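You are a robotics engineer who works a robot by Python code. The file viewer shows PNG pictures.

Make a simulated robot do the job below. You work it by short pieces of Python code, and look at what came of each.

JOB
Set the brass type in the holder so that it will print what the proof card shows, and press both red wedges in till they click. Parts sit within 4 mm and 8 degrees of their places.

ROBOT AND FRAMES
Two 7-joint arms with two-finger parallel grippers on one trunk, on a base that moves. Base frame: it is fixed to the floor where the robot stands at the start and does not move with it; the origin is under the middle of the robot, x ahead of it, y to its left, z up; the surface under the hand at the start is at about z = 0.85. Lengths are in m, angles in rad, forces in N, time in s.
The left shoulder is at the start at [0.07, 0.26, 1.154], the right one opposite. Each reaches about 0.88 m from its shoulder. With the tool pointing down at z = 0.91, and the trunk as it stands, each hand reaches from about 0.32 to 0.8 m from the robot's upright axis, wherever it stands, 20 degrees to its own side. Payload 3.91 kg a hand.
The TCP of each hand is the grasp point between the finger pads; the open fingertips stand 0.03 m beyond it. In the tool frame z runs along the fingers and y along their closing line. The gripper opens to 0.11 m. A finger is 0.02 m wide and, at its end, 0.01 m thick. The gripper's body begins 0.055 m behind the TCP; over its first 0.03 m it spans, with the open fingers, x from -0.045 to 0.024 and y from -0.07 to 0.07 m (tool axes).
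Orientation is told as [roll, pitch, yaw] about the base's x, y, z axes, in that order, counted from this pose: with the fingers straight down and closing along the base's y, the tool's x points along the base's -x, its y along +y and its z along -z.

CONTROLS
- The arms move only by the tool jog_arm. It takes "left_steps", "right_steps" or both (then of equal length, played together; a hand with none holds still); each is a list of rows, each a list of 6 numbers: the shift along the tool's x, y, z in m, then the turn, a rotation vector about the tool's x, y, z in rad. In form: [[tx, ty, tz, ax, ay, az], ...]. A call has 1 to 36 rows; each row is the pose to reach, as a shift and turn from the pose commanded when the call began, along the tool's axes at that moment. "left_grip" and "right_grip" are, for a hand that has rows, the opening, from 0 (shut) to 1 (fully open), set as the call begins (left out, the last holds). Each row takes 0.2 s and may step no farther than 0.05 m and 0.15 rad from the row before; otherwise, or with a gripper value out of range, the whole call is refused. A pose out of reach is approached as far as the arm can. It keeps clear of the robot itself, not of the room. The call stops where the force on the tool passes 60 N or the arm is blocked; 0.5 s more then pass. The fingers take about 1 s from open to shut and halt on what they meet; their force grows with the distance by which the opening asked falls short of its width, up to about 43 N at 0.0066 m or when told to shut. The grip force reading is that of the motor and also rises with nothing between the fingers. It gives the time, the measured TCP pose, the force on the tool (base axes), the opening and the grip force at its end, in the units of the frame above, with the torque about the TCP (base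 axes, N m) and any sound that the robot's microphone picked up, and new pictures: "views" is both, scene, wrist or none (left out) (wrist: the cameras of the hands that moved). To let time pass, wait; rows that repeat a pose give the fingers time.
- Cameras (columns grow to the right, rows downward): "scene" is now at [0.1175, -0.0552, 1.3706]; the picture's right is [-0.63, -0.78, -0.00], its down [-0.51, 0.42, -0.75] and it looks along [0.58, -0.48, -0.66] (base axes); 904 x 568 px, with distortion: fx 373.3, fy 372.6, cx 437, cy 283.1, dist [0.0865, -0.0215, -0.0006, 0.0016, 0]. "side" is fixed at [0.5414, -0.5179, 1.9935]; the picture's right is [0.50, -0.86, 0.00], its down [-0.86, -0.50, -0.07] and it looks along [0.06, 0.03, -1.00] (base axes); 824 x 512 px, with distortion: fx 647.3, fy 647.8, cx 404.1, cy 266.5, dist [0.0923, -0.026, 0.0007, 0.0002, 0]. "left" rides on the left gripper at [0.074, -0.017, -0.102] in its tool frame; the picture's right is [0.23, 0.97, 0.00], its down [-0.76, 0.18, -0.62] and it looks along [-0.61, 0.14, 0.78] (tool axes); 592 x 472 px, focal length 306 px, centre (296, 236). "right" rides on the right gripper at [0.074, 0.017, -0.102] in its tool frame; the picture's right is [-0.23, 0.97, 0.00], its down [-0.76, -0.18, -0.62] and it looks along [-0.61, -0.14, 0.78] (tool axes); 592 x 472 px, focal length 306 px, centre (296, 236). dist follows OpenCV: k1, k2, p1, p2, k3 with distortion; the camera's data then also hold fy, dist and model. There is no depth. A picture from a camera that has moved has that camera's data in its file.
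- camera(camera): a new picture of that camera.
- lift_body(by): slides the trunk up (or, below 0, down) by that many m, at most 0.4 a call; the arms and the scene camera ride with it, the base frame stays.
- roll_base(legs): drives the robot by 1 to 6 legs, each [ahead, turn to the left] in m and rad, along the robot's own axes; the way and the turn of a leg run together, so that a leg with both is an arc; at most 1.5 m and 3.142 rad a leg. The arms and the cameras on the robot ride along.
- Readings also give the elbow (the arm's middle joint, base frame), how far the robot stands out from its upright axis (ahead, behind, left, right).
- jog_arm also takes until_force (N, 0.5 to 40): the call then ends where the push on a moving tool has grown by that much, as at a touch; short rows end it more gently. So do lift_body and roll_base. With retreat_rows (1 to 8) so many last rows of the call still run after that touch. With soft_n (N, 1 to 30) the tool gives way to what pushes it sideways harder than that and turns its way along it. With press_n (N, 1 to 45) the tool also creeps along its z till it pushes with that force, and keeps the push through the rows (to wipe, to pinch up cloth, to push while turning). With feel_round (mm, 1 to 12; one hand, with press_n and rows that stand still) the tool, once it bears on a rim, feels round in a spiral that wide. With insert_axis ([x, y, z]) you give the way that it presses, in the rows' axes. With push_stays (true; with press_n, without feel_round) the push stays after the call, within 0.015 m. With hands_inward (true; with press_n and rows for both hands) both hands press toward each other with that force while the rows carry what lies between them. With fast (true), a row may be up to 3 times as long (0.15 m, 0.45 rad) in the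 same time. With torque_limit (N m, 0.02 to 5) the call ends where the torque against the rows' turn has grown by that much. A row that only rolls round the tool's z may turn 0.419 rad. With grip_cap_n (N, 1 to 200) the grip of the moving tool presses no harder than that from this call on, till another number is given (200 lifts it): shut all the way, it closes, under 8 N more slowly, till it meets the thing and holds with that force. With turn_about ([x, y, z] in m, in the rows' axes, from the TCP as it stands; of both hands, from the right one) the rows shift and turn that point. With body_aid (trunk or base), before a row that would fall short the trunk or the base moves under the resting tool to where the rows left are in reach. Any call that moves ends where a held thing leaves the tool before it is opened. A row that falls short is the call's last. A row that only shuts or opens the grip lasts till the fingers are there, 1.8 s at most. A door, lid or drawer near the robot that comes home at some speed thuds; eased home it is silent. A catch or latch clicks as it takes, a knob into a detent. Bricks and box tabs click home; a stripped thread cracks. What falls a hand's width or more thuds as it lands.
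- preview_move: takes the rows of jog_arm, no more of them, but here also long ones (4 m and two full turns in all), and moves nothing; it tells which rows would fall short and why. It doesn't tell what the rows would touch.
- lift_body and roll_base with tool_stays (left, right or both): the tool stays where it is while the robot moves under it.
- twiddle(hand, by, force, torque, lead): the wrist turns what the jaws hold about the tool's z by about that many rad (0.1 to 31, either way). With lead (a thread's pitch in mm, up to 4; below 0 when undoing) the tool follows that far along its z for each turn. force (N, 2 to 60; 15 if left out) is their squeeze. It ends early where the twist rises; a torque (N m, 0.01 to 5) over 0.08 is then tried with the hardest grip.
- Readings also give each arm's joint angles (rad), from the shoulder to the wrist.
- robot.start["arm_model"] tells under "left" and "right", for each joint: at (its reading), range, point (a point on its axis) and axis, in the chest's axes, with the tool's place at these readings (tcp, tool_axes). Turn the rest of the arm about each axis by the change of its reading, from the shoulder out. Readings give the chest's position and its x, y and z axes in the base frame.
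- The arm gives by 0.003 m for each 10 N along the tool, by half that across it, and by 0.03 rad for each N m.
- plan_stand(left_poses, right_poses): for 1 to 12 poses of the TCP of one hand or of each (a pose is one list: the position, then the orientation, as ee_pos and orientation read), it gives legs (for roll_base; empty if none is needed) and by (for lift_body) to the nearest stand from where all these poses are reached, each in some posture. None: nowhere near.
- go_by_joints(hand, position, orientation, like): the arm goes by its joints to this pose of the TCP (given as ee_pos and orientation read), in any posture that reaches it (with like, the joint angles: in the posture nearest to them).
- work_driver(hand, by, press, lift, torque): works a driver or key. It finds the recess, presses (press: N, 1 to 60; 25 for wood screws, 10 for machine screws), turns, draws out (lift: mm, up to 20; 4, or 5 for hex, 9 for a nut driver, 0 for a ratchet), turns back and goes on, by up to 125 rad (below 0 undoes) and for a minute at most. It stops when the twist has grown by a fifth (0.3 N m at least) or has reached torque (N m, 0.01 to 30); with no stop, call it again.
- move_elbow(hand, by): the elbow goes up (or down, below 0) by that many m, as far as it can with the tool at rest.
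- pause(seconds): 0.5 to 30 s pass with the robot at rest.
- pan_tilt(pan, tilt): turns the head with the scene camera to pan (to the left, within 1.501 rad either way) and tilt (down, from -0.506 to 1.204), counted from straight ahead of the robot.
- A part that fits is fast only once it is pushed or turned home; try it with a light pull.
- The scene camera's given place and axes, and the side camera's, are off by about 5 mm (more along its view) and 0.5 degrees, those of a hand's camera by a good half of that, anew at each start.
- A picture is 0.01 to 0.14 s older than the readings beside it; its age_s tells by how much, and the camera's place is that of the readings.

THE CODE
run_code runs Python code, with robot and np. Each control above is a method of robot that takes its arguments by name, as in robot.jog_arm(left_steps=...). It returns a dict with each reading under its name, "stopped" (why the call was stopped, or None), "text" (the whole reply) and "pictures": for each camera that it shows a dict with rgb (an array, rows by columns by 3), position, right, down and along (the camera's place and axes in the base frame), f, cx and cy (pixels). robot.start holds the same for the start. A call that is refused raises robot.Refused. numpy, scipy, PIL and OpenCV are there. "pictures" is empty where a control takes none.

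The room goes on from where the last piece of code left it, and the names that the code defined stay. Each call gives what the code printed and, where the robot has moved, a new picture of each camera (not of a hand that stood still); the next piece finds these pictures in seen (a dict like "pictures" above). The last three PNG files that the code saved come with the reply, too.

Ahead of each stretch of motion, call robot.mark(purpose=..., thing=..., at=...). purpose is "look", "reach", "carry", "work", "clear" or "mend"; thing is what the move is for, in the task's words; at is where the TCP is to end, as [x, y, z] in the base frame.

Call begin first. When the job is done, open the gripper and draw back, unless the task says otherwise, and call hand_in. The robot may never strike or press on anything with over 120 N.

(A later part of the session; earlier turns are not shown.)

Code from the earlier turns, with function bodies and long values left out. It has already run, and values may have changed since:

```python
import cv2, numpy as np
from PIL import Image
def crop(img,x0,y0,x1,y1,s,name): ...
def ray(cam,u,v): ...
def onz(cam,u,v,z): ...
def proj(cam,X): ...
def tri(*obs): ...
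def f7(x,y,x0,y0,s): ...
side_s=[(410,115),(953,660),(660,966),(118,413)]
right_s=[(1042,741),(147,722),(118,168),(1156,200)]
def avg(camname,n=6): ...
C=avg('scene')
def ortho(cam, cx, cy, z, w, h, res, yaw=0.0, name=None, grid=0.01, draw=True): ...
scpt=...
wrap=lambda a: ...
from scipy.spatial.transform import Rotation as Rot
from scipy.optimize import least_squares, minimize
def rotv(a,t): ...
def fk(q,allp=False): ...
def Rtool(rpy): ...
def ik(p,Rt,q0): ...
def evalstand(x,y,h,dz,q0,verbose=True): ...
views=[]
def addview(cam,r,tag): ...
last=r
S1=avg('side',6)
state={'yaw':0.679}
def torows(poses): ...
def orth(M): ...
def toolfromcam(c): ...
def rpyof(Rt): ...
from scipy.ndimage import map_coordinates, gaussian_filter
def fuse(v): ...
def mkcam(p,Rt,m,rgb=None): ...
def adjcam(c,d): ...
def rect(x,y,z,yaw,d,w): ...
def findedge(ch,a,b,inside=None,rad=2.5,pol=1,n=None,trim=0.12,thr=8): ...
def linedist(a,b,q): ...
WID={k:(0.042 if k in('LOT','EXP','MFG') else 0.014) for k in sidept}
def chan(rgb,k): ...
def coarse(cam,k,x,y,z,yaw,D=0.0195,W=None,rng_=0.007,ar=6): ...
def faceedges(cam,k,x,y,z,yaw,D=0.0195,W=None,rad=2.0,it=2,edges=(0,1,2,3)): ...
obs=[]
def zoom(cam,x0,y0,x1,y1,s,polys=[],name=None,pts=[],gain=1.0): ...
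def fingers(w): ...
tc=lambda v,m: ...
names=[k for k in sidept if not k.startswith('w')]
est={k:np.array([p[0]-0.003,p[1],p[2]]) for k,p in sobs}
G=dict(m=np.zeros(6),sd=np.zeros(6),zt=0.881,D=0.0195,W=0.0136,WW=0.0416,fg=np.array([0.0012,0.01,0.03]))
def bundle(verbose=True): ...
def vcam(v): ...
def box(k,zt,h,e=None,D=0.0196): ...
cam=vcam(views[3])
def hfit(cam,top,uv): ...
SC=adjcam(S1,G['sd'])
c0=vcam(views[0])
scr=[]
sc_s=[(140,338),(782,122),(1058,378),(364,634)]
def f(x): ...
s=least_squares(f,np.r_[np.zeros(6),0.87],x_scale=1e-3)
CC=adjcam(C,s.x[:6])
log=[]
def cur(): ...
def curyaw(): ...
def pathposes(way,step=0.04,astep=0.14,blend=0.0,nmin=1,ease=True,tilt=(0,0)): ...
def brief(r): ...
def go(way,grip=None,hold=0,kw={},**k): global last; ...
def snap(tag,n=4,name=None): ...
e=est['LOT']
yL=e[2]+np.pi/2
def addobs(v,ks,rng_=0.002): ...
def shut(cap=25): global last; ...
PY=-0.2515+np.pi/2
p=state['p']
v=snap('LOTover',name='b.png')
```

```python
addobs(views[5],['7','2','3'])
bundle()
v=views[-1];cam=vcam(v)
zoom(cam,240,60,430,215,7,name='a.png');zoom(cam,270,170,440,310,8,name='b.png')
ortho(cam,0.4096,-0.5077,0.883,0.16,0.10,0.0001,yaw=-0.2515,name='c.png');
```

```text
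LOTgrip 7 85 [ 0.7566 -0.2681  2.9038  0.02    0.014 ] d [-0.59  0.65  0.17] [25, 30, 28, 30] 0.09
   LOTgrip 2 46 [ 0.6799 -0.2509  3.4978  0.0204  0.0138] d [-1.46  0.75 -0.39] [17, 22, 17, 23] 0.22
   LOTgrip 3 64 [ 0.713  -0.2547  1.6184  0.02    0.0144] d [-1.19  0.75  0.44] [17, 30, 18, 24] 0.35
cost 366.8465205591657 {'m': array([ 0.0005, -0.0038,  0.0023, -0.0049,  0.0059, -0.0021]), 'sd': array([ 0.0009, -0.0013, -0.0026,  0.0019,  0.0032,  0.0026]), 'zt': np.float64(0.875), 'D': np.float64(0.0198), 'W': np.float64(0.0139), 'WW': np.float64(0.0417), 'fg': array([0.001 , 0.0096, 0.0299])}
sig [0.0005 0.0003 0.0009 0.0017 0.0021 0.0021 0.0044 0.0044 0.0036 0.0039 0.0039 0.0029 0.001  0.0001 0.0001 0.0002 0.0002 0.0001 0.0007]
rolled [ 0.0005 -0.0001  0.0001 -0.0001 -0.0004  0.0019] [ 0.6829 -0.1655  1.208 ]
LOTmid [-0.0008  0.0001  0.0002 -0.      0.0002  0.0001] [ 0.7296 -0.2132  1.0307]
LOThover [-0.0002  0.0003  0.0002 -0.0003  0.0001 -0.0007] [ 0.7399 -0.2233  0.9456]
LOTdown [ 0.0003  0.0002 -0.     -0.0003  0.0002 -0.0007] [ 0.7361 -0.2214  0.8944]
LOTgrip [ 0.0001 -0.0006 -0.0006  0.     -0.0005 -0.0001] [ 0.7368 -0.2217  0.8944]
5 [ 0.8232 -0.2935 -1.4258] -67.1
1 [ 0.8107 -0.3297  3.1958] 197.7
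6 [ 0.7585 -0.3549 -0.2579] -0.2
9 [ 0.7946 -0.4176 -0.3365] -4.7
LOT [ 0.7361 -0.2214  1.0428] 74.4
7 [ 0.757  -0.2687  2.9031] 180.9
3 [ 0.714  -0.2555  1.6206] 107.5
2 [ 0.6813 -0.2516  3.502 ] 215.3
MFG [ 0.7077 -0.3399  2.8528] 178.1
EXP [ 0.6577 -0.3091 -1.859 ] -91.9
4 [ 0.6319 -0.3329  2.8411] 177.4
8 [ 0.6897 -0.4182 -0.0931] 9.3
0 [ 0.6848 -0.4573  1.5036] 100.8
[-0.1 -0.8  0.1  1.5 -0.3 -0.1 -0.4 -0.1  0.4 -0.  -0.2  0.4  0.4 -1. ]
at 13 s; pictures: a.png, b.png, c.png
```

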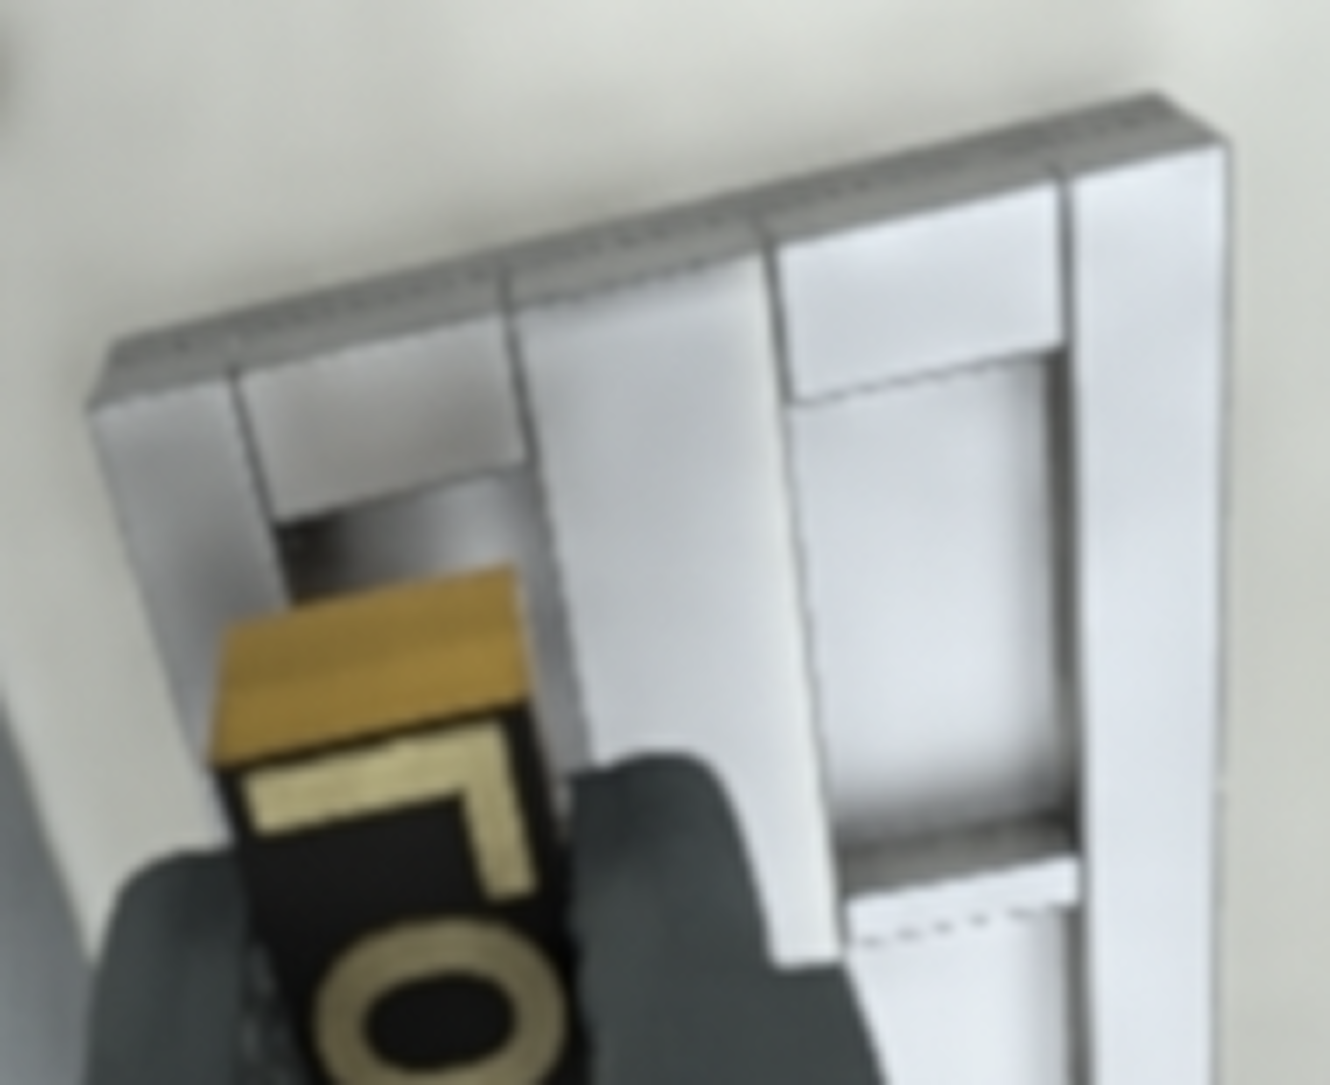

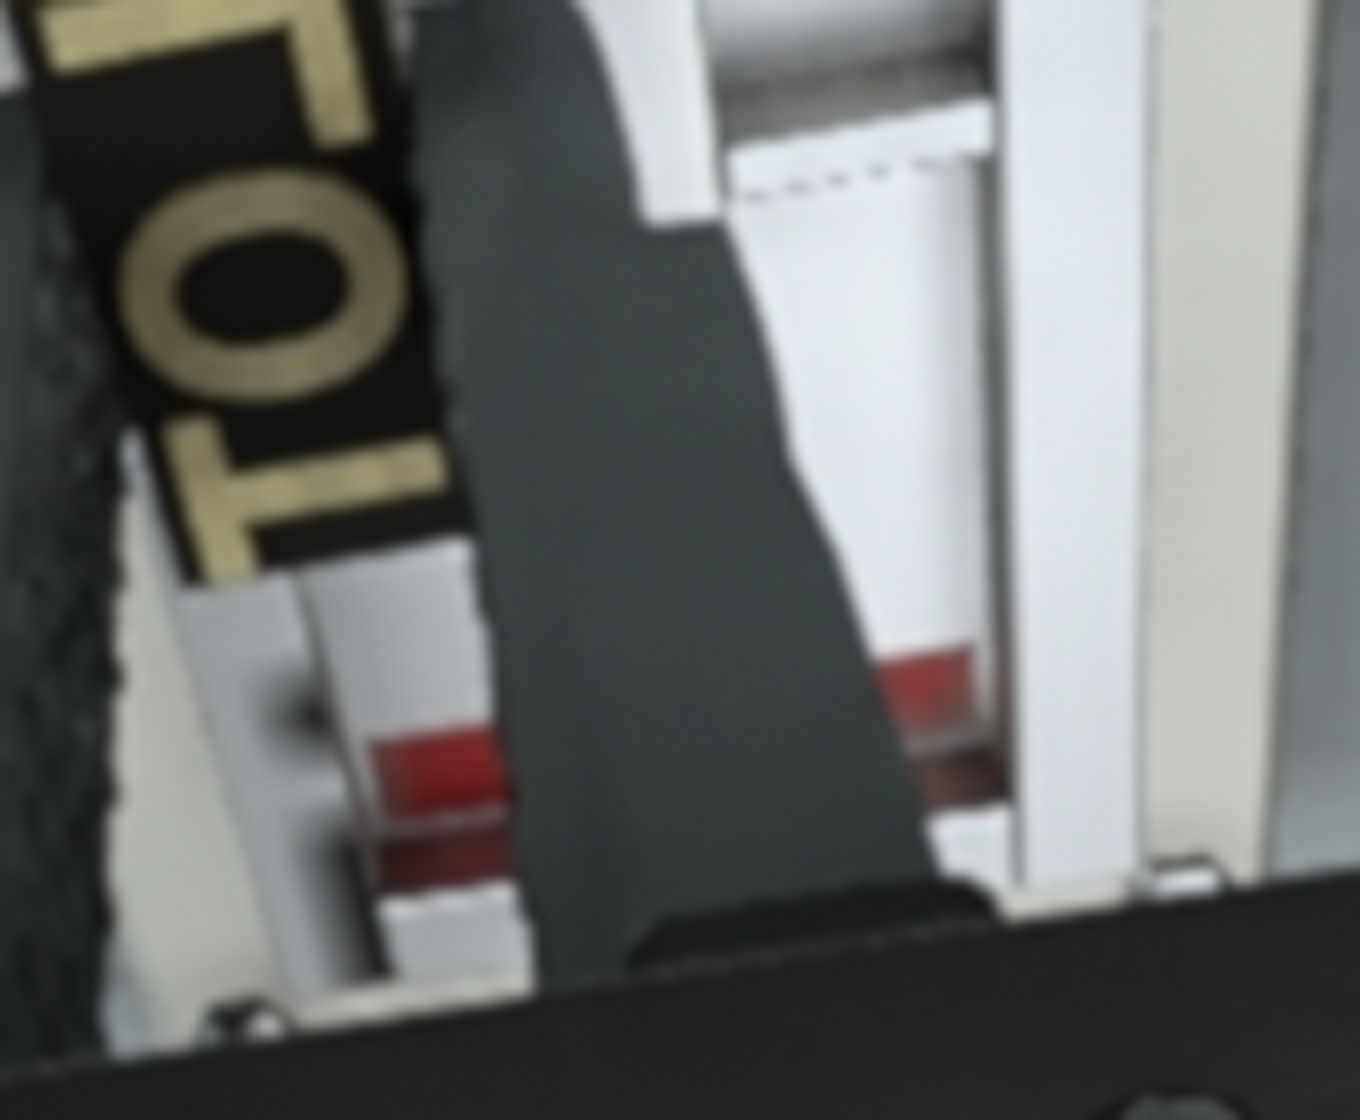

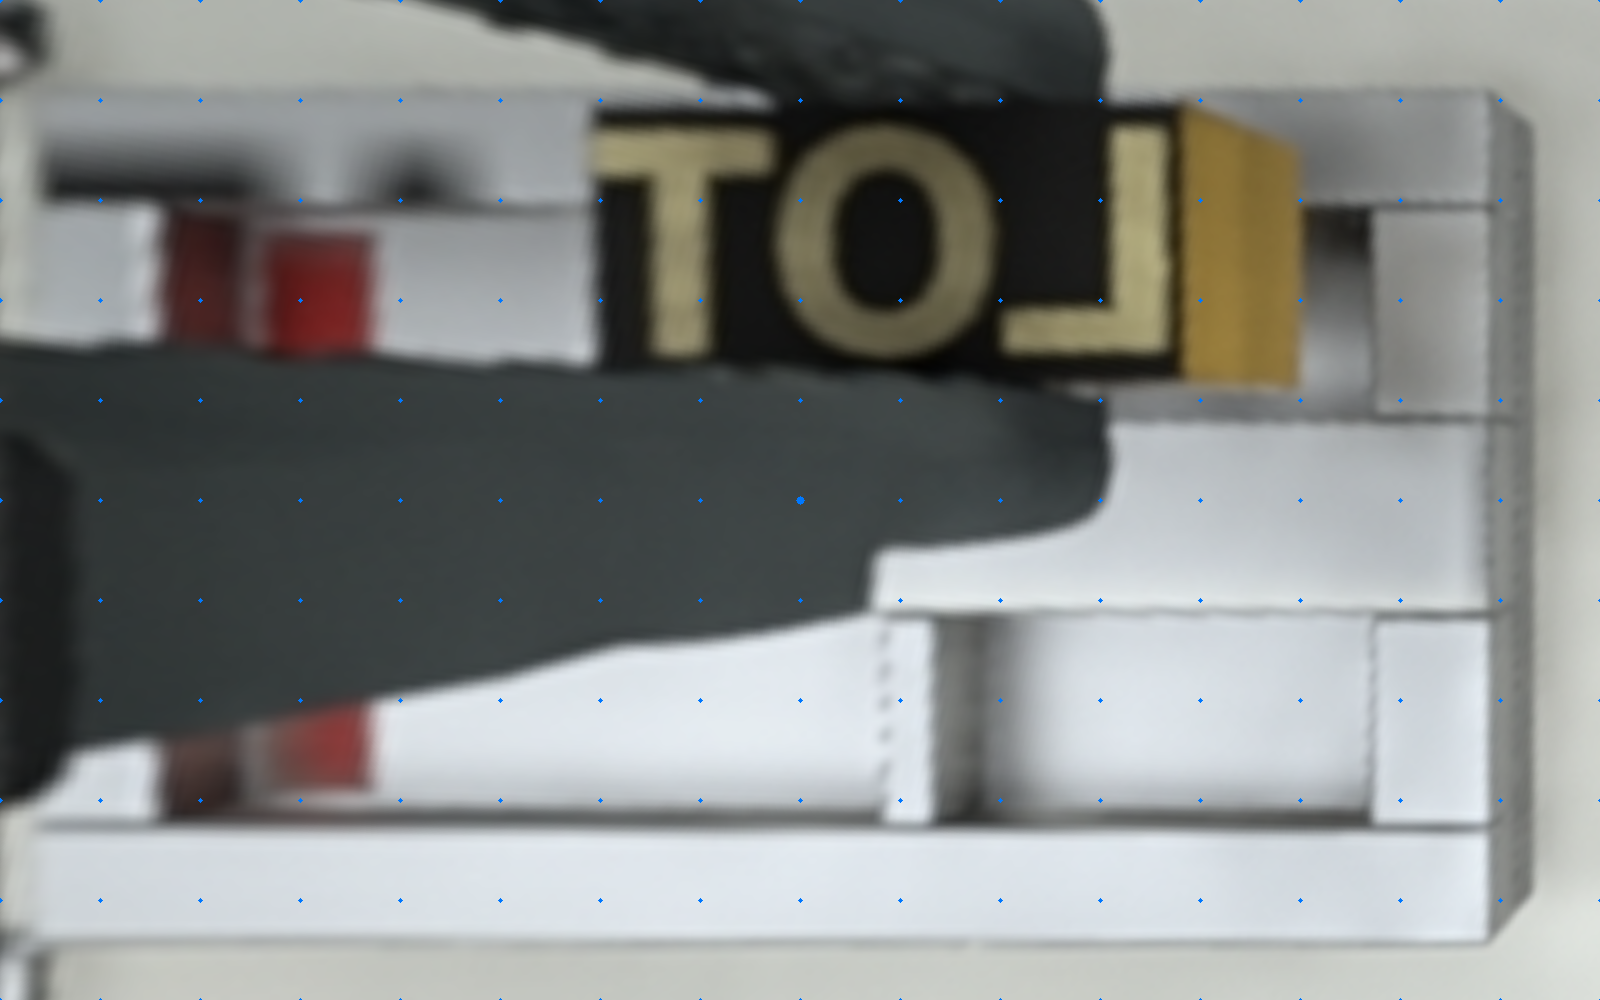

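```python
HP=np.array([0.4096,-0.5077,0.8855,-0.2515])   # holder pose: x,y,z(top),yaw
def haxes(hp=None):
    hp=HP if hp is None else hp
    return np.array([[np.cos(hp[3]),np.sin(hp[3]),0],[-np.sin(hp[3]),np.cos(hp[3]),0],[0,0,1]])
def h2w(q,hp=None):
    hp=HP if hp is None else hp
    return hp[:3]+np.array(q,float)*1e-3@haxes(hp)
def w2h(X,hp=None):
    hp=HP if hp is None else hp
    return (np.array(X)-hp[:3])@haxes(hp).T*1e3
# name: axis, value, z, spans, kind (0 valley, +1 brighter towards + axis, -1 darker)
LN={'A':['u',42.0,0,[(-70,70)],'c+'],'Bv':['u',30.5,0,[(-70.5,-61),(61,70)],0],'Cv':['u',9.5,0,[(-70.5,-61),(61,70)],0],'Dv':['u',-9.5,0,[(-70.5,-61),(61,70)],0],'Ev':['u',-30.5,0,[(-70.5,-61),(61,70)],0],
    'Ds':['u',-9.5,0,[(-57,-28),(-8,38)],0],'Es':['u',-30.8,0,[(-58,-19),(-9,58)],-1],'F':['u',-42.0,0,[(-70,70)],'c-'],
    'G':['l',-71.3,0,[(-41,-32),(-29,-11),(-8,8),(11,29)],1],'H':['l',-59.7,0,[(-28,-11),(11,20)],0],'I':['l',-16.6,0,[(-29,-11),(11,29)],1],'J':['l',-11.6,0,[(-28,-11),(11,28)],0],'K':['l',59.7,0,[(-29,-11),(11,29)],1],
    'L':['l',71.6,0,[(-41,29)],'c+']}
placed={}
def hull_mask(mask,uv):
    cv2.fillConvexPoly(mask,cv2.convexHull(np.round(uv).astype(np.int32)),1)
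def boxpts(x0,x1,y0,y1,z0,z1): return np.array([[x,y,z] for x in(x0,x1) for y in(y0,y1) for z in(z0,z1)],float)
def occl(v,held=None,cam=None,hp=None,types=True):
    mask=np.zeros(v['rgb'].shape[:2],np.uint8);c=tc(v,G['m']);w=v['grip']/2
    for s in(-1,1):
        hull_mask(mask,proj(c,boxpts(-0.0105,0.0125,s*w,s*(w+0.0115),0.005,0.0305)))
        hull_mask(mask,proj(c,np.vstack([boxpts(-0.012,0.012,s*w,s*(w+0.0165),0.005,0.009),boxpts(-0.013,0.013,s*w,s*(w+0.02),-0.055,-0.05)])))
    cv2.fillPoly(mask,[np.array([[0,410],[70,335],[555,258],[592,290],[592,472],[0,472]])],1)
    if held is not None: hull_mask(mask,proj(c,held))
    if types:
        for k,(u,l) in placed.items():
            hull_mask(mask,proj(cam,h2w(boxpts(u-10.3,u+10.3,l-WID[k]*500-.5,l+WID[k]*500+.5,-1,13.5),hp)))
    return cv2.dilate(mask,np.ones((7,7),np.uint8))>0
def lnpts(L,t,val=None):
    val=L[1] if val is None else val;t=np.atleast_1d(t).astype(float);o=np.ones_like(t)
    return np.stack([o*val,t,o*L[2]],1) if L[0]=='u' else np.stack([t,o*val,o*L[2]],1)
def holderedges(v,cam,hp,mask,rad):
    f=v['rgb'].astype(np.float32);gray=f.mean(2);col=f[...,1]-f[...,2];out={}
    s=np.arange(-rad-0.8,rad+0.81,0.1)
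    for nm,L in LN.items():
        got=[]
        for a,b in L[3]:
            n=max(1,int((b-a)/4));ed=np.linspace(a,b,n+1)
            for i in range(n):
                t=np.linspace(ed[i],ed[i+1],10)
                Q=np.stack([lnpts(L,t,L[1]+d) for d in s]);uv=proj(cam,h2w(Q.reshape(-1,3),hp))
                if uv.min()<2 or uv[:,0].max()>589 or uv[:,1].max()>469: continue
                uc=uv.reshape(len(s),-1,2)[len(s)//2]
                if mask[uc[:,1].round().astype(int),uc[:,0].round().astype(int)].any(): continue
                kind=L[4];ch=col if isinstance(kind,str) else gray
                pr=map_coordinates(ch,[uv[:,1],uv[:,0]],order=3,prefilter=False).reshape(len(s),-1).mean(1)
                if kind==0: g=np.gradient(np.gradient(gaussian_filter(pr,1.5),s),s);thr=20
                elif isinstance(kind,str): g=np.gradient(gaussian_filter(pr,2),s)*(1 if kind=='c+' else -1);thr=4
                else: g=np.gradient(pr,s)*kind;thr=15
                k=8+np.argmax(g[8:-8])
                if g[k]<thr or g[k]<g[k-1] or g[k]<g[k+1]: continue
                d=s[k]+0.05*(g[k-1]-g[k+1])/(g[k-1]-2*g[k]+g[k+1]-1e-9)
                got.append(proj(cam,h2w(lnpts(L,t.mean(),L[1]+d),hp))[0])
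        if got: out[nm]=np.array(got)
    return out
def lineres(cam,hp,E,vals=None):
    res={}
    for nm,q in E.items():
        L=LN[nm];ab=proj(cam,h2w(lnpts(L,[-30,30],None if vals is None else vals[nm]),hp));res[nm]=linedist(ab[0],ab[1],q)
    return res
def holderfit(v,held=None,hp0=None,rads=(3,1.2,0.7),verbose=True,zsig=0.003):
    cam=mkcam(v['p'],v['R'],G['m'],v['rgb']);hp=(HP if hp0 is None else hp0).copy();h0=hp.copy()
    for rad in rads:
        E=holderedges(v,cam,hp,occl(v,held,cam,hp),rad)
        s=least_squares(lambda h:np.r_[np.concatenate(list(lineres(cam,h,E).values()))/0.3,(h-h0)/[0.005,0.005,zsig,0.02]],hp,loss='cauchy',f_scale=1.0*rad,x_scale=1e-3);hp=s.x
    v['hp']=hp;v['HE']=E
    if verbose:
        print('holder',hp.round(4),'d',((hp-HP)*1e3).round(2))
        print('  ',{nm:(len(q),round(float(np.median([w2h(onz(cam,*a,hp[2]+LN[nm][2]*1e-3),hp)[0 if LN[nm][0]=='u' else 1] for a in q])-LN[nm][1]),2)) for nm,q in E.items()})
    return hp
def holderpolys(hp,z=0):
    R_=lambda u0,u1,l0,l1:h2w([[u0,l0,z],[u0,l1,z],[u1,l1,z],[u1,l0,z]],hp)
    return [R_(-42,42,-71.5,71.5)]+[R_(c-10.5,c+10.5,a,b) for c in(20,-20) for a,b in((-59.6,-16.7),(-11.6,59.5))]
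HT=0.0215
def heldpts(k,par,W=None,D=0.0199,H=None):
    x,y,z,yaw,pitch=par;W=W or WID[k]-0.0001;H=H or HT
    q=np.array([[W/2,-D/2,0],[W/2,D/2,0],[-W/2,D/2,0],[-W/2,-D/2,0],[W/2,-D/2,H],[W/2,D/2,H],[-W/2,D/2,H],[-W/2,-D/2,H]])
    return q@Rot.from_rotvec([0,pitch,yaw]).as_matrix().T+[x,y,z]
def heldfit(v,k,par0,verbose=True,zsig=0.0002):
    c=tc(v,G['m']);f=v['rgb'].astype(np.float32);red=f[...,0];sat=f[...,0]-f[...,2];par=np.array(par0,float)
    mask=cv2.erode(occl(v,None,types=False).astype(np.uint8),np.ones((5,5),np.uint8))>0
    for rad in (3,1.25):
        uv=proj(c,heldpts(k,par));ct=uv[:4].mean(0);cs=uv[[0,1,4,5]].mean(0);E=[]
        for i,j,ch,ins,pol in [(0,1,red,ct,1),(2,3,red,ct,1),(3,0,red,ct,1),(4,5,sat,cs,-1),(0,4,sat,cs,-1),(1,5,sat,cs,-1)]:
            q=findedge(ch,uv[i],uv[j],ins,rad=rad if (i,j)!=(0,1) else min(rad,1.5),pol=pol)
            if len(q) and (i,j)==(3,0): q=q[~mask[q[:,1].round().astype(int),q[:,0].round().astype(int)]]
            E.append((i,j,q))
        def fr(p,sep=False):
            uv=proj(c,heldpts(k,p));r_=[linedist(uv[i],uv[j],q) for i,j,q in E]
            if sep: return r_
            return np.concatenate([a/(0.2*np.sqrt(max(1,len(a)))) for a in r_]+[(p-par0)/[0.003,0.002,zsig,0.02,0.05]])
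        par=least_squares(fr,par,loss='soft_l1',f_scale=0.5,x_scale=[1e-3]*3+[.05]*2).x
    if verbose: print('held',k,(par*[1e3,1e3,1e3,57.3,57.3]).round(2),[(len(a),round(float(np.median(a)),2) if len(a) else 0) for a in fr(par,True)])
    return par
par=heldfit(views[5],'LOT',[-0.0005,0,0.0194,0,0])
v=views[6];par=heldfit(v,'LOT',[-0.0005,0,0.0194,0,0])
hp=holderfit(v,heldpts('LOT',par),np.r_[h2w([-1.5,2,0]),HP[3]])
def t2w(v,q): return v['p']+np.array(q)@v['R'].T
print(w2h(t2w(v,heldpts('LOT',par)),hp).round(2))
hw=t2w(v,heldpts('LOT',par))
zoom(vcam(v),230,60,440,300,5,holderpolys(hp)+[hw[:4],hw[4:]],'a.png',pts=np.vstack(list(v['HE'].values())));
```

```text
held LOT [-0.8  -0.19 19.48  0.12 -0.14] [(30, -0.01), (21, 0.21), (2, 0.01), (27, 0.25), (13, -0.29), (12, 0.33)]
held LOT [-0.72 -0.09 19.41 -0.03  0.22] [(30, -0.02), (23, 0.04), (2, 0.03), (27, 0.01), (13, -0.01), (13, -0.0)]
holder [ 0.4087 -0.5056  0.8858 -0.2533] d [-0.91  2.05  0.26 -1.84]
   {'Bv': (2, 0.04), 'Cv': (2, 0.16), 'Dv': (2, -0.19), 'Ev': (2, -0.1), 'Ds': (7, 0.1), 'Es': (17, -0.12), 'F': (32, 0.05), 'G': (14, 0.06), 'H': (6, -0.26), 'I': (2, 0.01), 'J': (1, -0.28), 'K': (1, -0.28)}
[[ 31.87 -62.07  46.24]
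 [ 11.97 -62.25  46.22]
 [ 11.58 -20.35  46.  ]
 [ 31.48 -20.17  46.02]
 [ 31.89 -62.18  24.74]
 [ 11.99 -62.37  24.72]
 [ 11.6  -20.47  24.5 ]
 [ 31.5  -20.28  24.52]]
at 13 s; pictures: a.png
```

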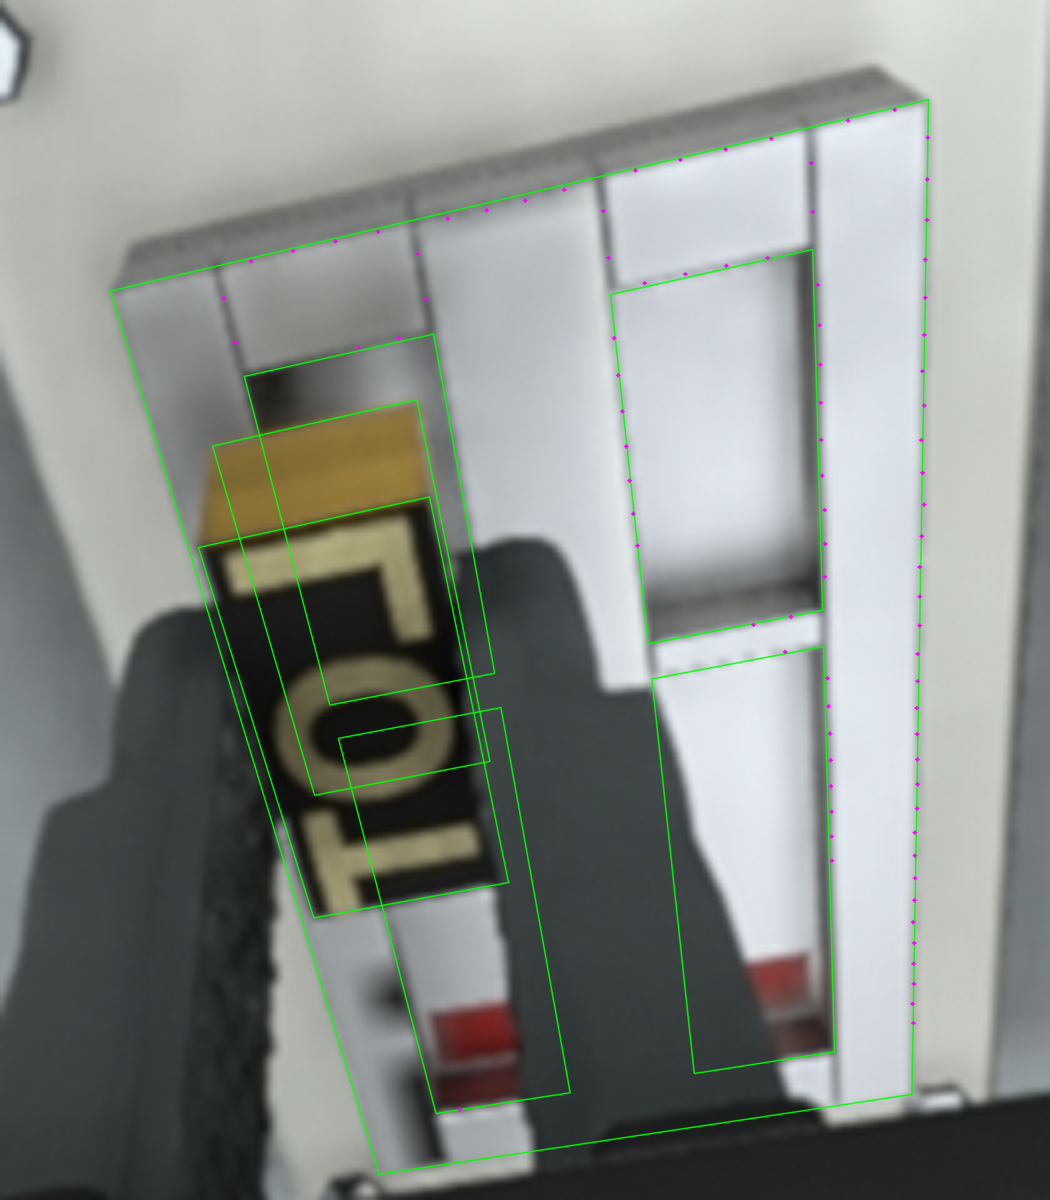

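```python
HP=hp.copy()
def nudge(du,dl,dz,dyaw=0.0,via=None,**k):
    p=state['p']+np.array([du,dl,dz])*1e-3@haxes();y=curyaw()+dyaw
    way=[(p,y)]
    if via is not None: way=[(state['p']+np.array(via)*1e-3@haxes(),y)]+way
    return go(way,**k)
def where(v,k,par0,name='a.png',box_=(230,60,440,300),s=5,fit=True,zsig=0.003):
    par=heldfit(v,k,par0) if fit else par0
    hp=holderfit(v,heldpts(k,par),zsig=zsig)
    hw=t2w(v,heldpts(k,par));q=w2h(hw,hp)
    c=q[4:].mean(0);d=(q[7]+q[6]-q[4]-q[5]);yaw=np.arctan2(-d[0],d[1])
    print('bottom centre u,l,z',c.round(2),'top',q[:4].mean(0).round(2),'yaw',round(yaw,4))
    if name: zoom(vcam(v),*box_,s,holderpolys(hp)+[hw[:4],hw[4:]],name)
    v['par']=par;v['c']=c;v['yawerr']=yaw
    return par,c,yaw
nudge(-1.75,3.1,-21.6,-0.0093,step=0.015)
v=snap('LOTlow');par,c,ye=where(v,'LOT',par)
zoom(vcam(v),250,110,350,190,12,name='b.png',gain=1.2);
```

```text
t 14.6 stop None pos [ 0.4169 -0.5487  0.9295] rpy [-0.001  0.002  1.316] F [-0.4, -0.3, -1.5] M [0.02, 0.0, 0.02] w 0.0194 gf 25.6 q [ 0.59  2.51 -1.98  1.97 -0.35  0.36  0.46] chest 1.1534
   rows 4 cmd [ 0.4181 -0.548   0.9284] 1.31
   fused [ 0.4179 -0.5484  0.9295] [-0.001   0.0009  1.3163]
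held LOT [-0.31  0.11 18.77  0.28  0.77] [(30, 0.01), (21, -0.05), (2, 0.03), (28, 0.06), (13, -0.61), (13, 0.32)]
holder [ 0.4081 -0.5058  0.886  -0.2532] d [-0.55 -0.16  0.24  0.17]
   {'A': (1, 0.01), 'Bv': (2, -0.0), 'Cv': (2, 0.06), 'Dv': (2, -0.27), 'Ev': (2, -0.18), 'Ds': (5, 0.09), 'Es': (17, -0.19), 'F': (29, 0.06), 'G': (14, 0.02), 'H': (4, -0.28), 'I': (2, 0.07), 'J': (2, -0.24)}
bottom centre u,l,z [ 20.03 -38.78   3.2 ] top [ 20.01 -38.47  24.7 ] yaw -0.0063
at 15 s; pictures: scene, right, side, a.png, b.png
```

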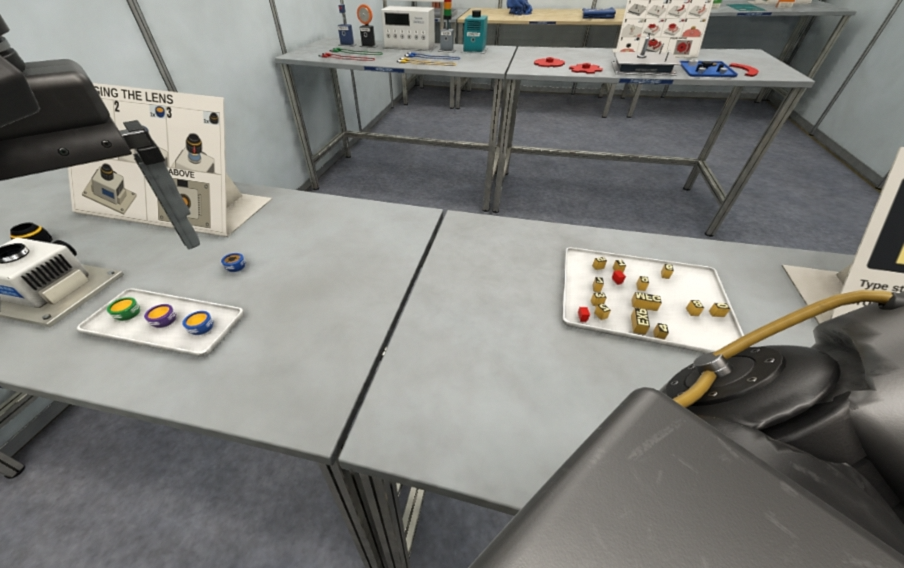

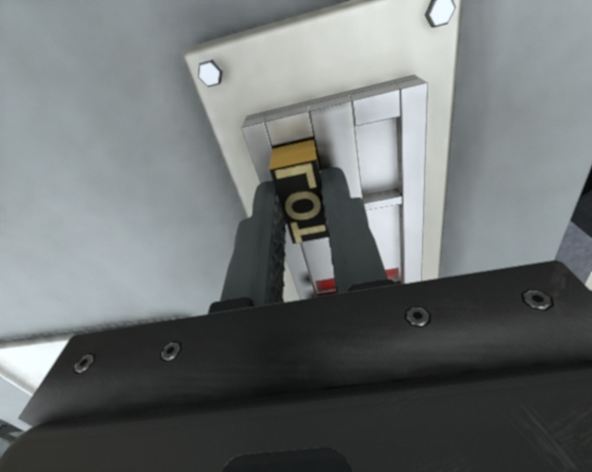

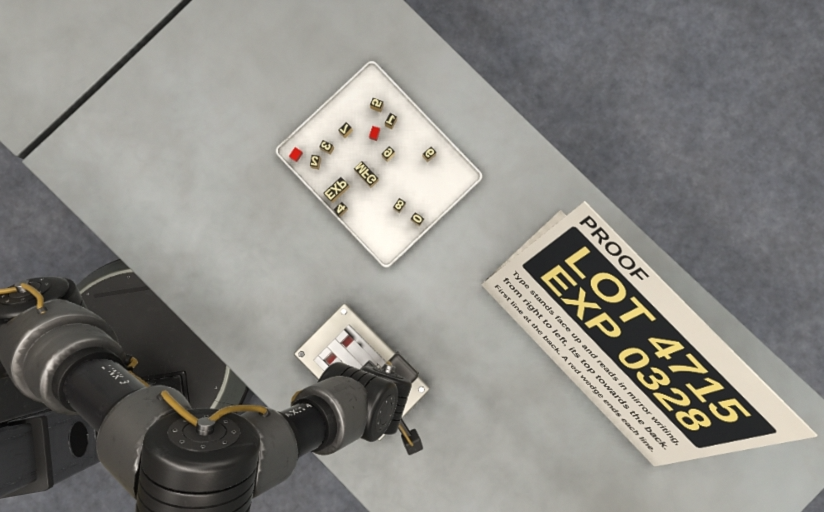

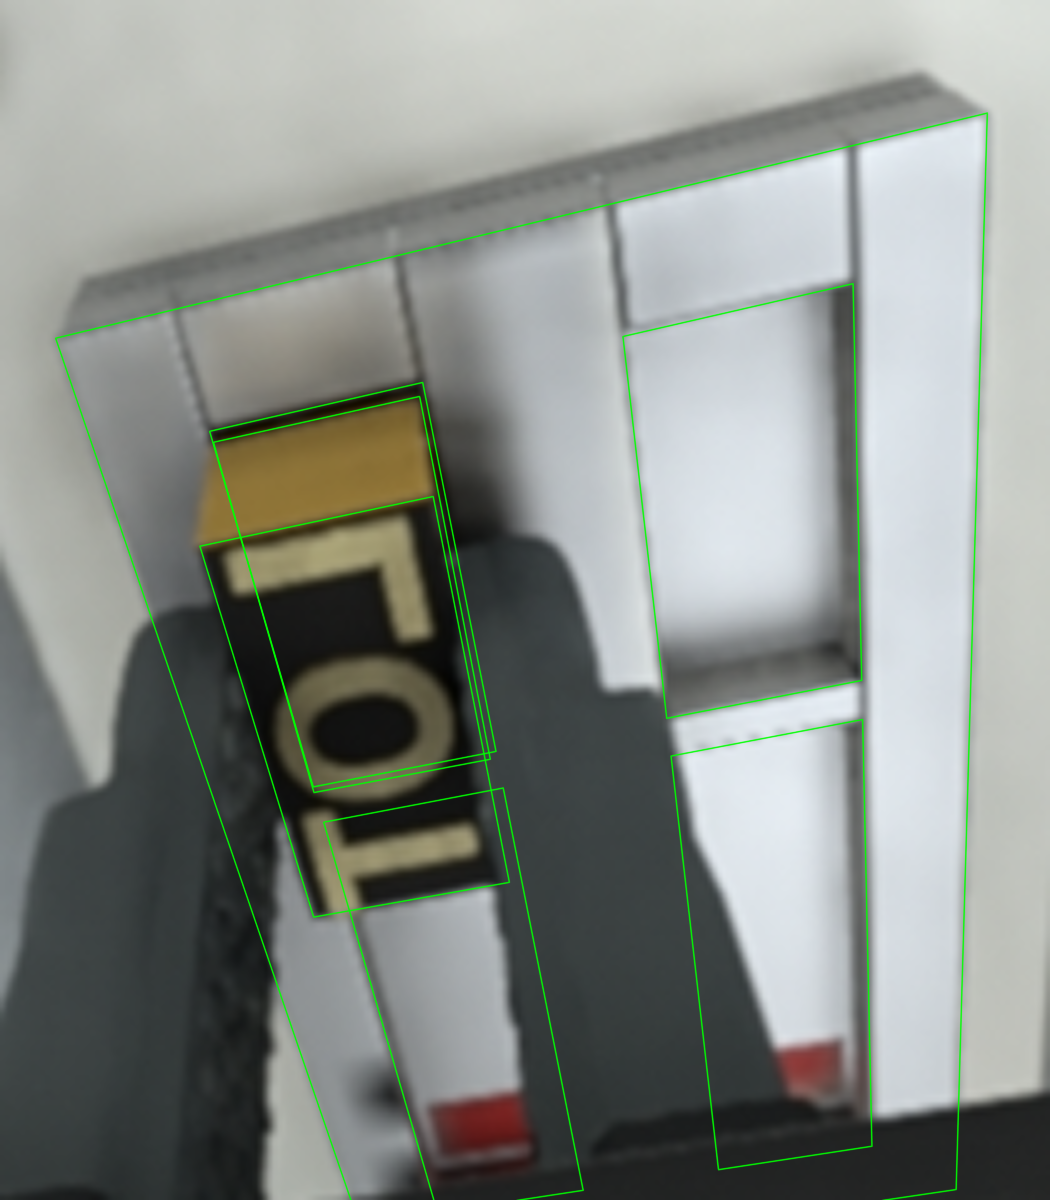

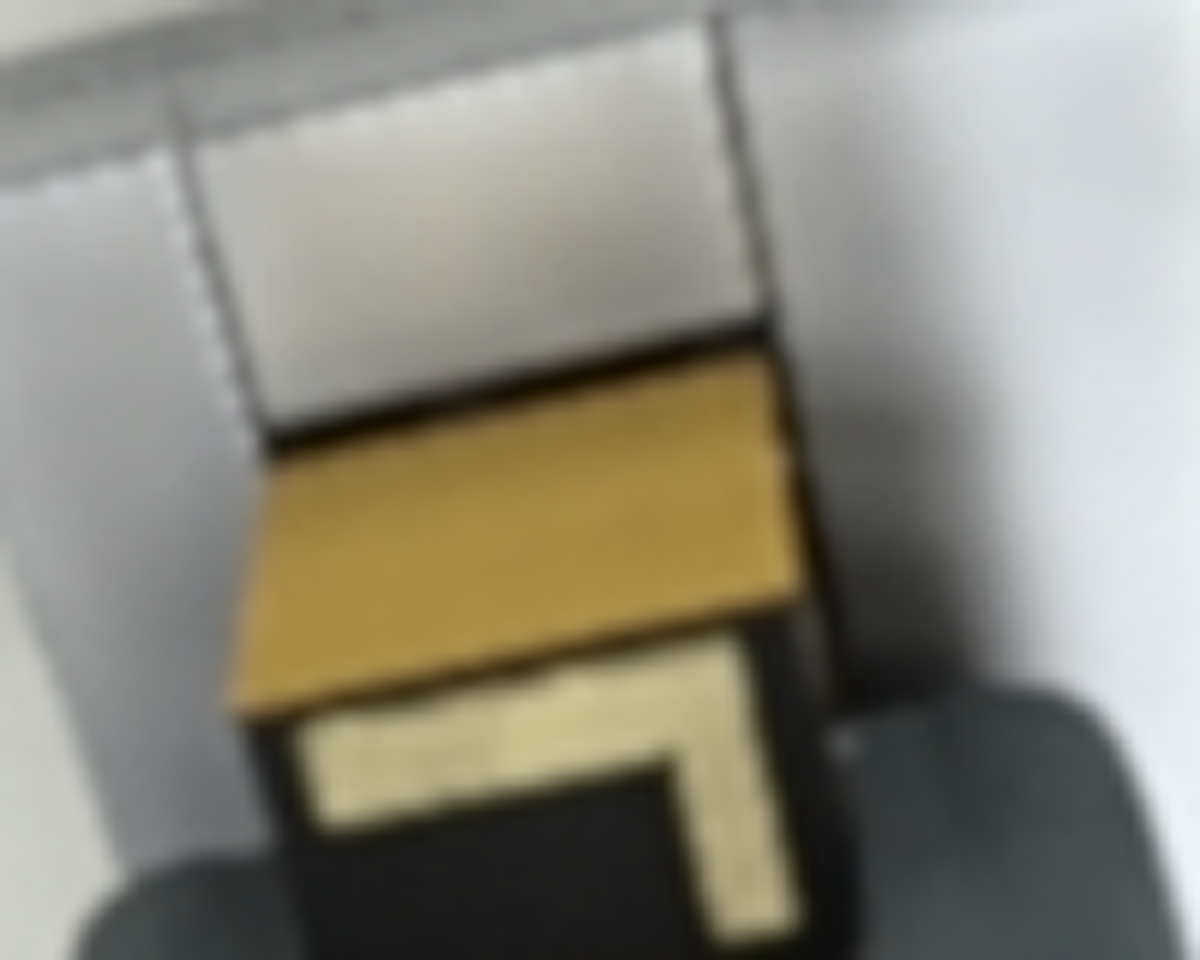

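```python
parL=np.array([-0.00072,-0.00009,0.01941,0,0.004])
nudge(-0.1,0.15,-14,via=(-0.1,0.15,-1.5),step=0.004,ease=False,kw=dict(until_force=4))
v=snap('LOTin');par,c,ye=where(v,'LOT',parL,fit=False)
```

```text
t: 17.0
left_ee_pos: [0.4311, 0.3118, 1.209]
left_orientation: [0.001, 0.001, 0.679]
left_ft_force: [-0.1, 0.1, -0.2]
left_moment: [0.02, 0.01, -0.01]
left_grip_width: 0.1097
left_grasp_force: 0.0
left_joint angles: [2.656, -0.093, -2.187, 1.532, -0.838, 1.105, -3.007]
left_elbow: [0.1518, 0.345, 1.4757]
right_ee_pos: [0.4173, -0.548, 0.9182]
right_orientation: [-0.001, 0.002, 1.316]
right_ft_force: [0.1, 0.0, -1.1]
right_moment: [0.01, -0.01, -0.02]
right_grip_width: 0.0194
right_grasp_force: 25.4
right_joint angles: [0.611, 2.489, -1.998, 1.967, -0.342, 0.339, 0.461]
right_elbow: [0.3162, -0.4382, 1.3788]
right joints allow a turn about the tool's z of: [2.618, -3.665]
trunk travel left (down, up): [-0.664, 0.276]
robot x, y, heading: [0.0737, 0.023, 0.675]
stands out: [0.503, 0.284, 0.323, 0.722]
chest position: [0.0746, 0.0253, 1.1533]
chest axes: [[0.7789, 0.6272, 0.0], [-0.6272, 0.7789, 0.0004], [0.0003, -0.0003, 1.0]]
head pan, tilt: [-0.684, 0.719]
stopped in row 8 (right hand): the force on the tool changed by as much as was asked; the commanded pose now lies on the row's line, as far along as the tool got
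t 17.0 stop stopped in row 8 (right hand): the force on the tool changed by as much as was asked; the commanded pose now lies on the row's line, as far along as the tool got pos [ 0.4173 -0.548   0.9182] rpy [-0.001  0.002  1.316] F [0.1, 0.0, -1.1] M [0.01, -0.01, -0.02] w 0.0194 gf 25.4 q [ 0.61  2.49 -2.    1.97 -0.34  0.34  0.46] chest 1.1533
   EXTRA {'stopped in row 8 (right hand)': "the force on the tool changed by as much as was asked; the commanded pose now lies on the row's line, as far along as the tool got"}
   rows 8 cmd [ 0.4173 -0.548   0.9182] 1.316
   fused [ 0.4184 -0.5475  0.9182] [-0.0013  0.0016  1.3163]
holder [ 0.4087 -0.5049  0.8856 -0.253 ] d [-0.03  0.71 -0.19  0.33]
   {'A': (4, 0.03), 'Bv': (1, -0.0), 'Cv': (1, 0.07), 'Dv': (2, -0.27), 'Ev': (2, -0.18), 'Ds': (4, 0.1), 'Es': (16, -0.27), 'F': (26, 0.07), 'G': (12, 0.01), 'H': (4, -0.3), 'I': (2, 0.02), 'J': (1, -0.16)}
bottom centre u,l,z [ 20.24 -38.2   -8.32] top [ 20.21 -38.08  13.18] yaw -0.0015
at 17 s; pictures: scene, right, side, a.png
```

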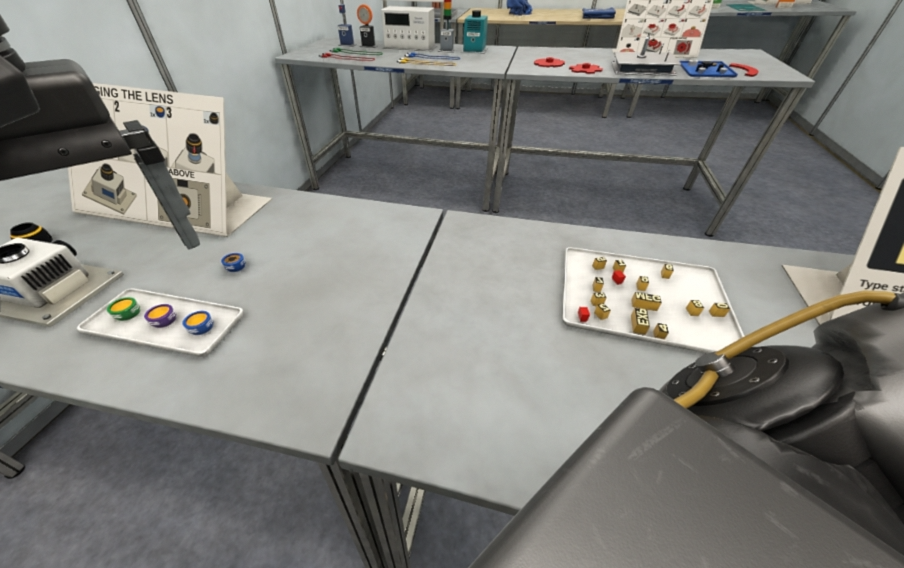

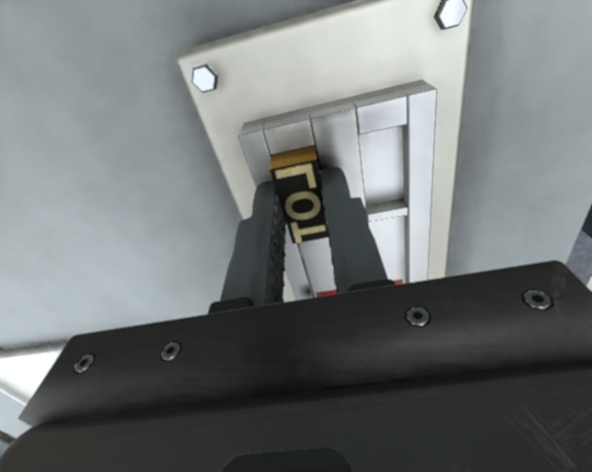

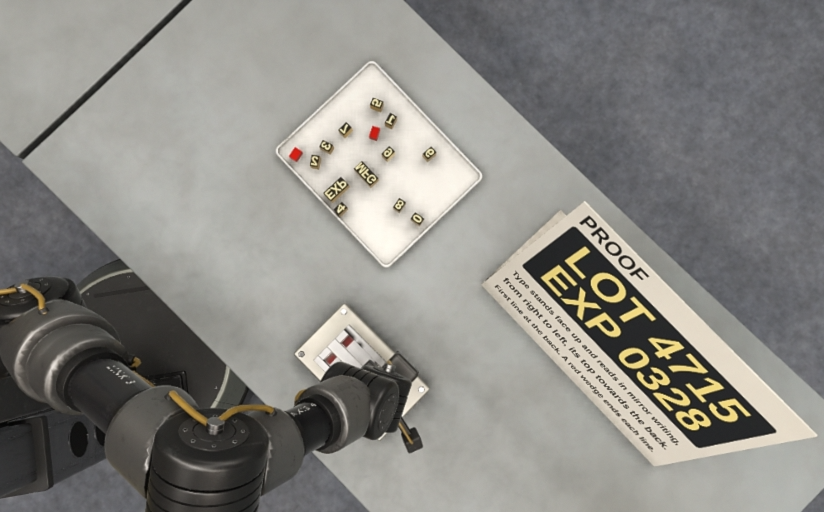

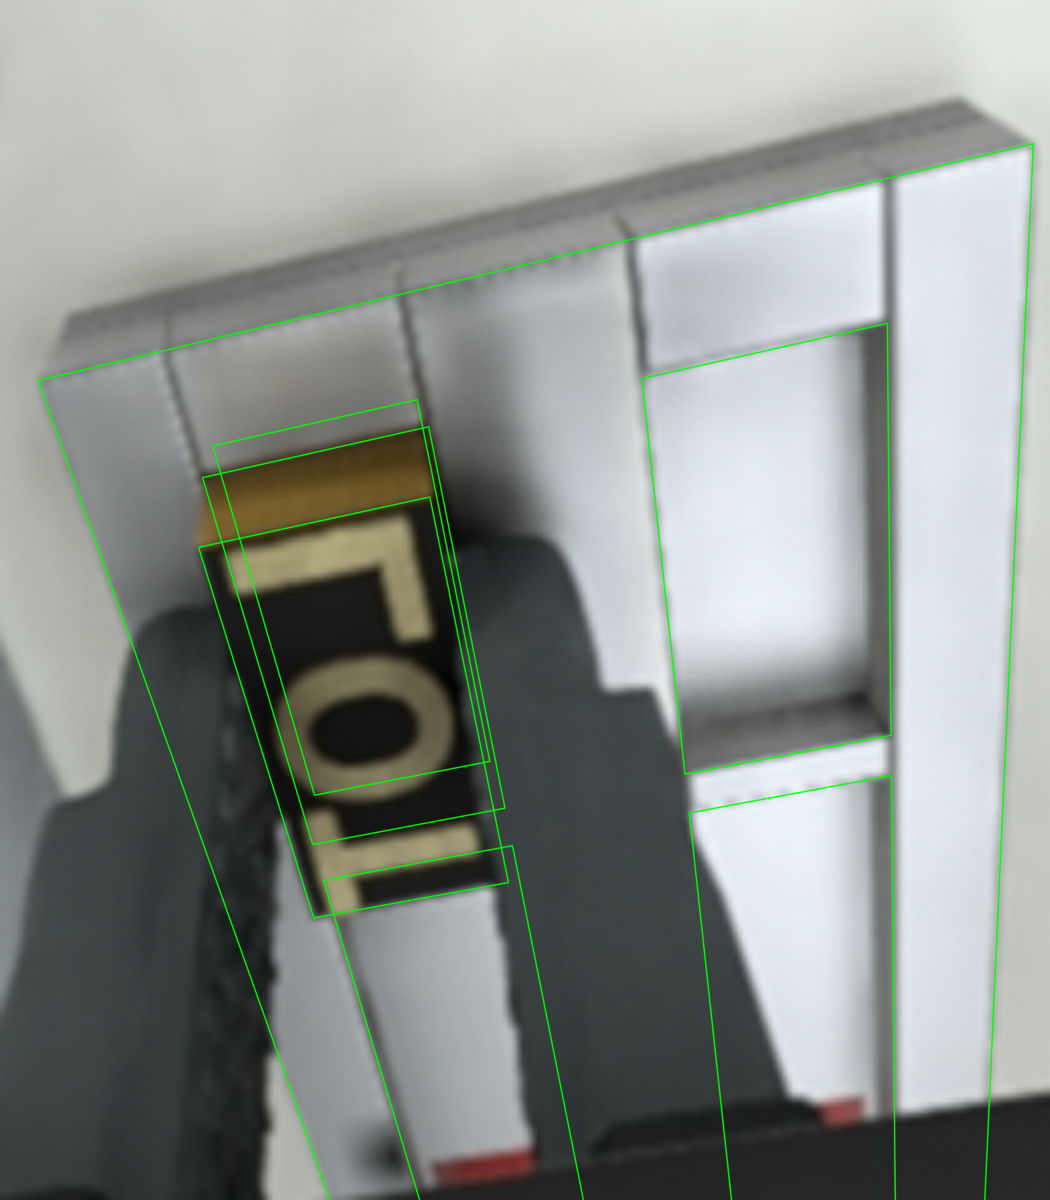

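```python
HP=np.array([0.4085,-0.5054,0.8858,-0.2532]);PY=HP[3]+np.pi/2
state.update(p=np.array([0.4182,-0.548,0.9182]),R=Rtool([0,0.0005,1.316]),yaw=1.316)
def go(way,grip=None,hold=0,wait=0,kw={},**k):
    global last
    poses,yaw=pathposes(way,**k);rows=torows(poses);rows=[[0.0]*6]*wait+rows+[rows[-1]]*hold
    a=dict(right_steps=rows,**kw)
    if grip is not None:a['right_grip']=float(grip/0.11)
    last=robot.jog_arm(**a)
    if not last['stopped']:
        state.update(p=poses[-1][0],R=poses[-1][1],yaw=yaw)
    else:
        PP=[cur()]+poses;m=np.array(last['right_ee_pos']);best=None
        for (a_,_),(b_,Rb) in zip(PP[:-1],PP[1:]):
            t=np.clip((m-a_)@(b_-a_)/max((b_-a_)@(b_-a_),1e-12),0,1);q=a_+t*(b_-a_);d=np.linalg.norm(q-m)
            if best is None or d<best[0]:best=(d,q,Rb)
        state.update(p=best[1],R=best[2])
    log.append((state['p'].copy(),rpyof(state['R']),np.array(last['right_ee_pos']),np.array(last['right_orientation'])))
    brief(last);print('   rows',len(rows),'cmd',state['p'].round(4),round(curyaw(),3));return last
def brief(r):
    print('t',r['t'],'stop',r['stopped'],'pos',np.round(r['right_ee_pos'],4),'rpy',np.round(r['right_orientation'],3),'F',r['right_ft_force'],'M',r['right_moment'],'w',r['right_grip_width'],'gf',r['right_grasp_force'],'q',np.round(r['right_joint angles'],2),'chest',r['chest position'][2])
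    ex={k:v for k,v in r.items() if k not in robot.start and 'joints allow' not in k and not k.startswith('stopped') and not k.startswith('left')}
    if ex: print('   EXTRA',ex)
NAME=lambda k:'red wedge' if k.startswith('w') else 'brass type '+k
OPEN=0.0265
def release(k,up=0.028):
    p=state['p']+[0,0,up]
    robot.mark(purpose='clear',thing=NAME(k),at=[round(float(a),4) for a in p])
    go([(p,curyaw())],grip=OPEN,wait=3,step=0.03,nmin=2)
def grasppose(k,off=None):
    e=est[k];off=(0.0 if len(k)==3 else 0.005) if off is None else off
    y=e[2]+np.pi/2
    return np.array([e[0]+off*np.cos(y),e[1]+off*np.sin(y),0.8945]),y
def reach(k,hover=0.922):
    g,y=grasppose(k);p=state['p'];y0=curyaw()
    robot.mark(purpose='reach',thing=NAME(k),at=[round(float(a),4) for a in g])
    a=p+(g-p)*0.15;a[2]=0.962;b=p+(g-p)*0.92;b[2]=0.955
    go([(a,y0+(y-y0)*0.15),(b,y0+(y-y0)*0.92),([g[0],g[1],hover],y)],blend=0.03)
    return snap(k+'hover')
release('LOT');placed['LOT']=(20,-38.2)
v=snap('LOTleft',2);zoom(vcam(v),230,60,440,300,4,name='b.png')
v=reach('4');addobs(v,['4','EXP'])
zoom(vcam(v),0,0,592,330,2.5,sum([box(k,G['zt'],0.0215)[:1] for k in names if k not in placed],[]),'a.png');
```

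```text
t 18.9 stop None pos [ 0.4184 -0.5488  0.9462] rpy [0.    0.002 1.312] F [0.1, -0.3, -0.4] M [0.01, 0.01, 0.01] w 0.0265 gf 0.0 q [ 0.52  2.52 -1.98  1.98 -0.28  0.4   0.48] chest 1.1531
   rows 5 cmd [ 0.4182 -0.548   0.9462] 1.316
   fused [ 0.4189 -0.5483  0.9455] [-0.0002  0.0029  1.3121]
t 24.7 stop None pos [ 0.631  -0.3391  0.9218] rpy [ 0.004  0.001 -1.879] F [-0.5, 0.9, 0.1] M [0.01, 0.0, -0.02] w 0.0265 gf 0.1 q [-0.19  2.37 -1.06  2.11 -0.18  0.25 -1.84] chest 1.1535
   rows 24 cmd [ 0.6304 -0.3377  0.922 ] 4.412
   fused [ 0.6317 -0.3386  0.9216] [ 0.0048  0.001  -1.8776]
   4hover 4 2 [ 0.6336 -0.3308  2.876   0.02    0.014 ] d [1.74 2.07 2.  ] [16, 0, 0, 0] 0.07
   4hover EXP 52 [ 0.6585 -0.3082 -1.8605  0.0197  0.0425] d [ 0.83  0.84 -0.09] [30, 30, 30, 30] 0.15
at 25 s; pictures: scene, right, side, b.png, a.png
```

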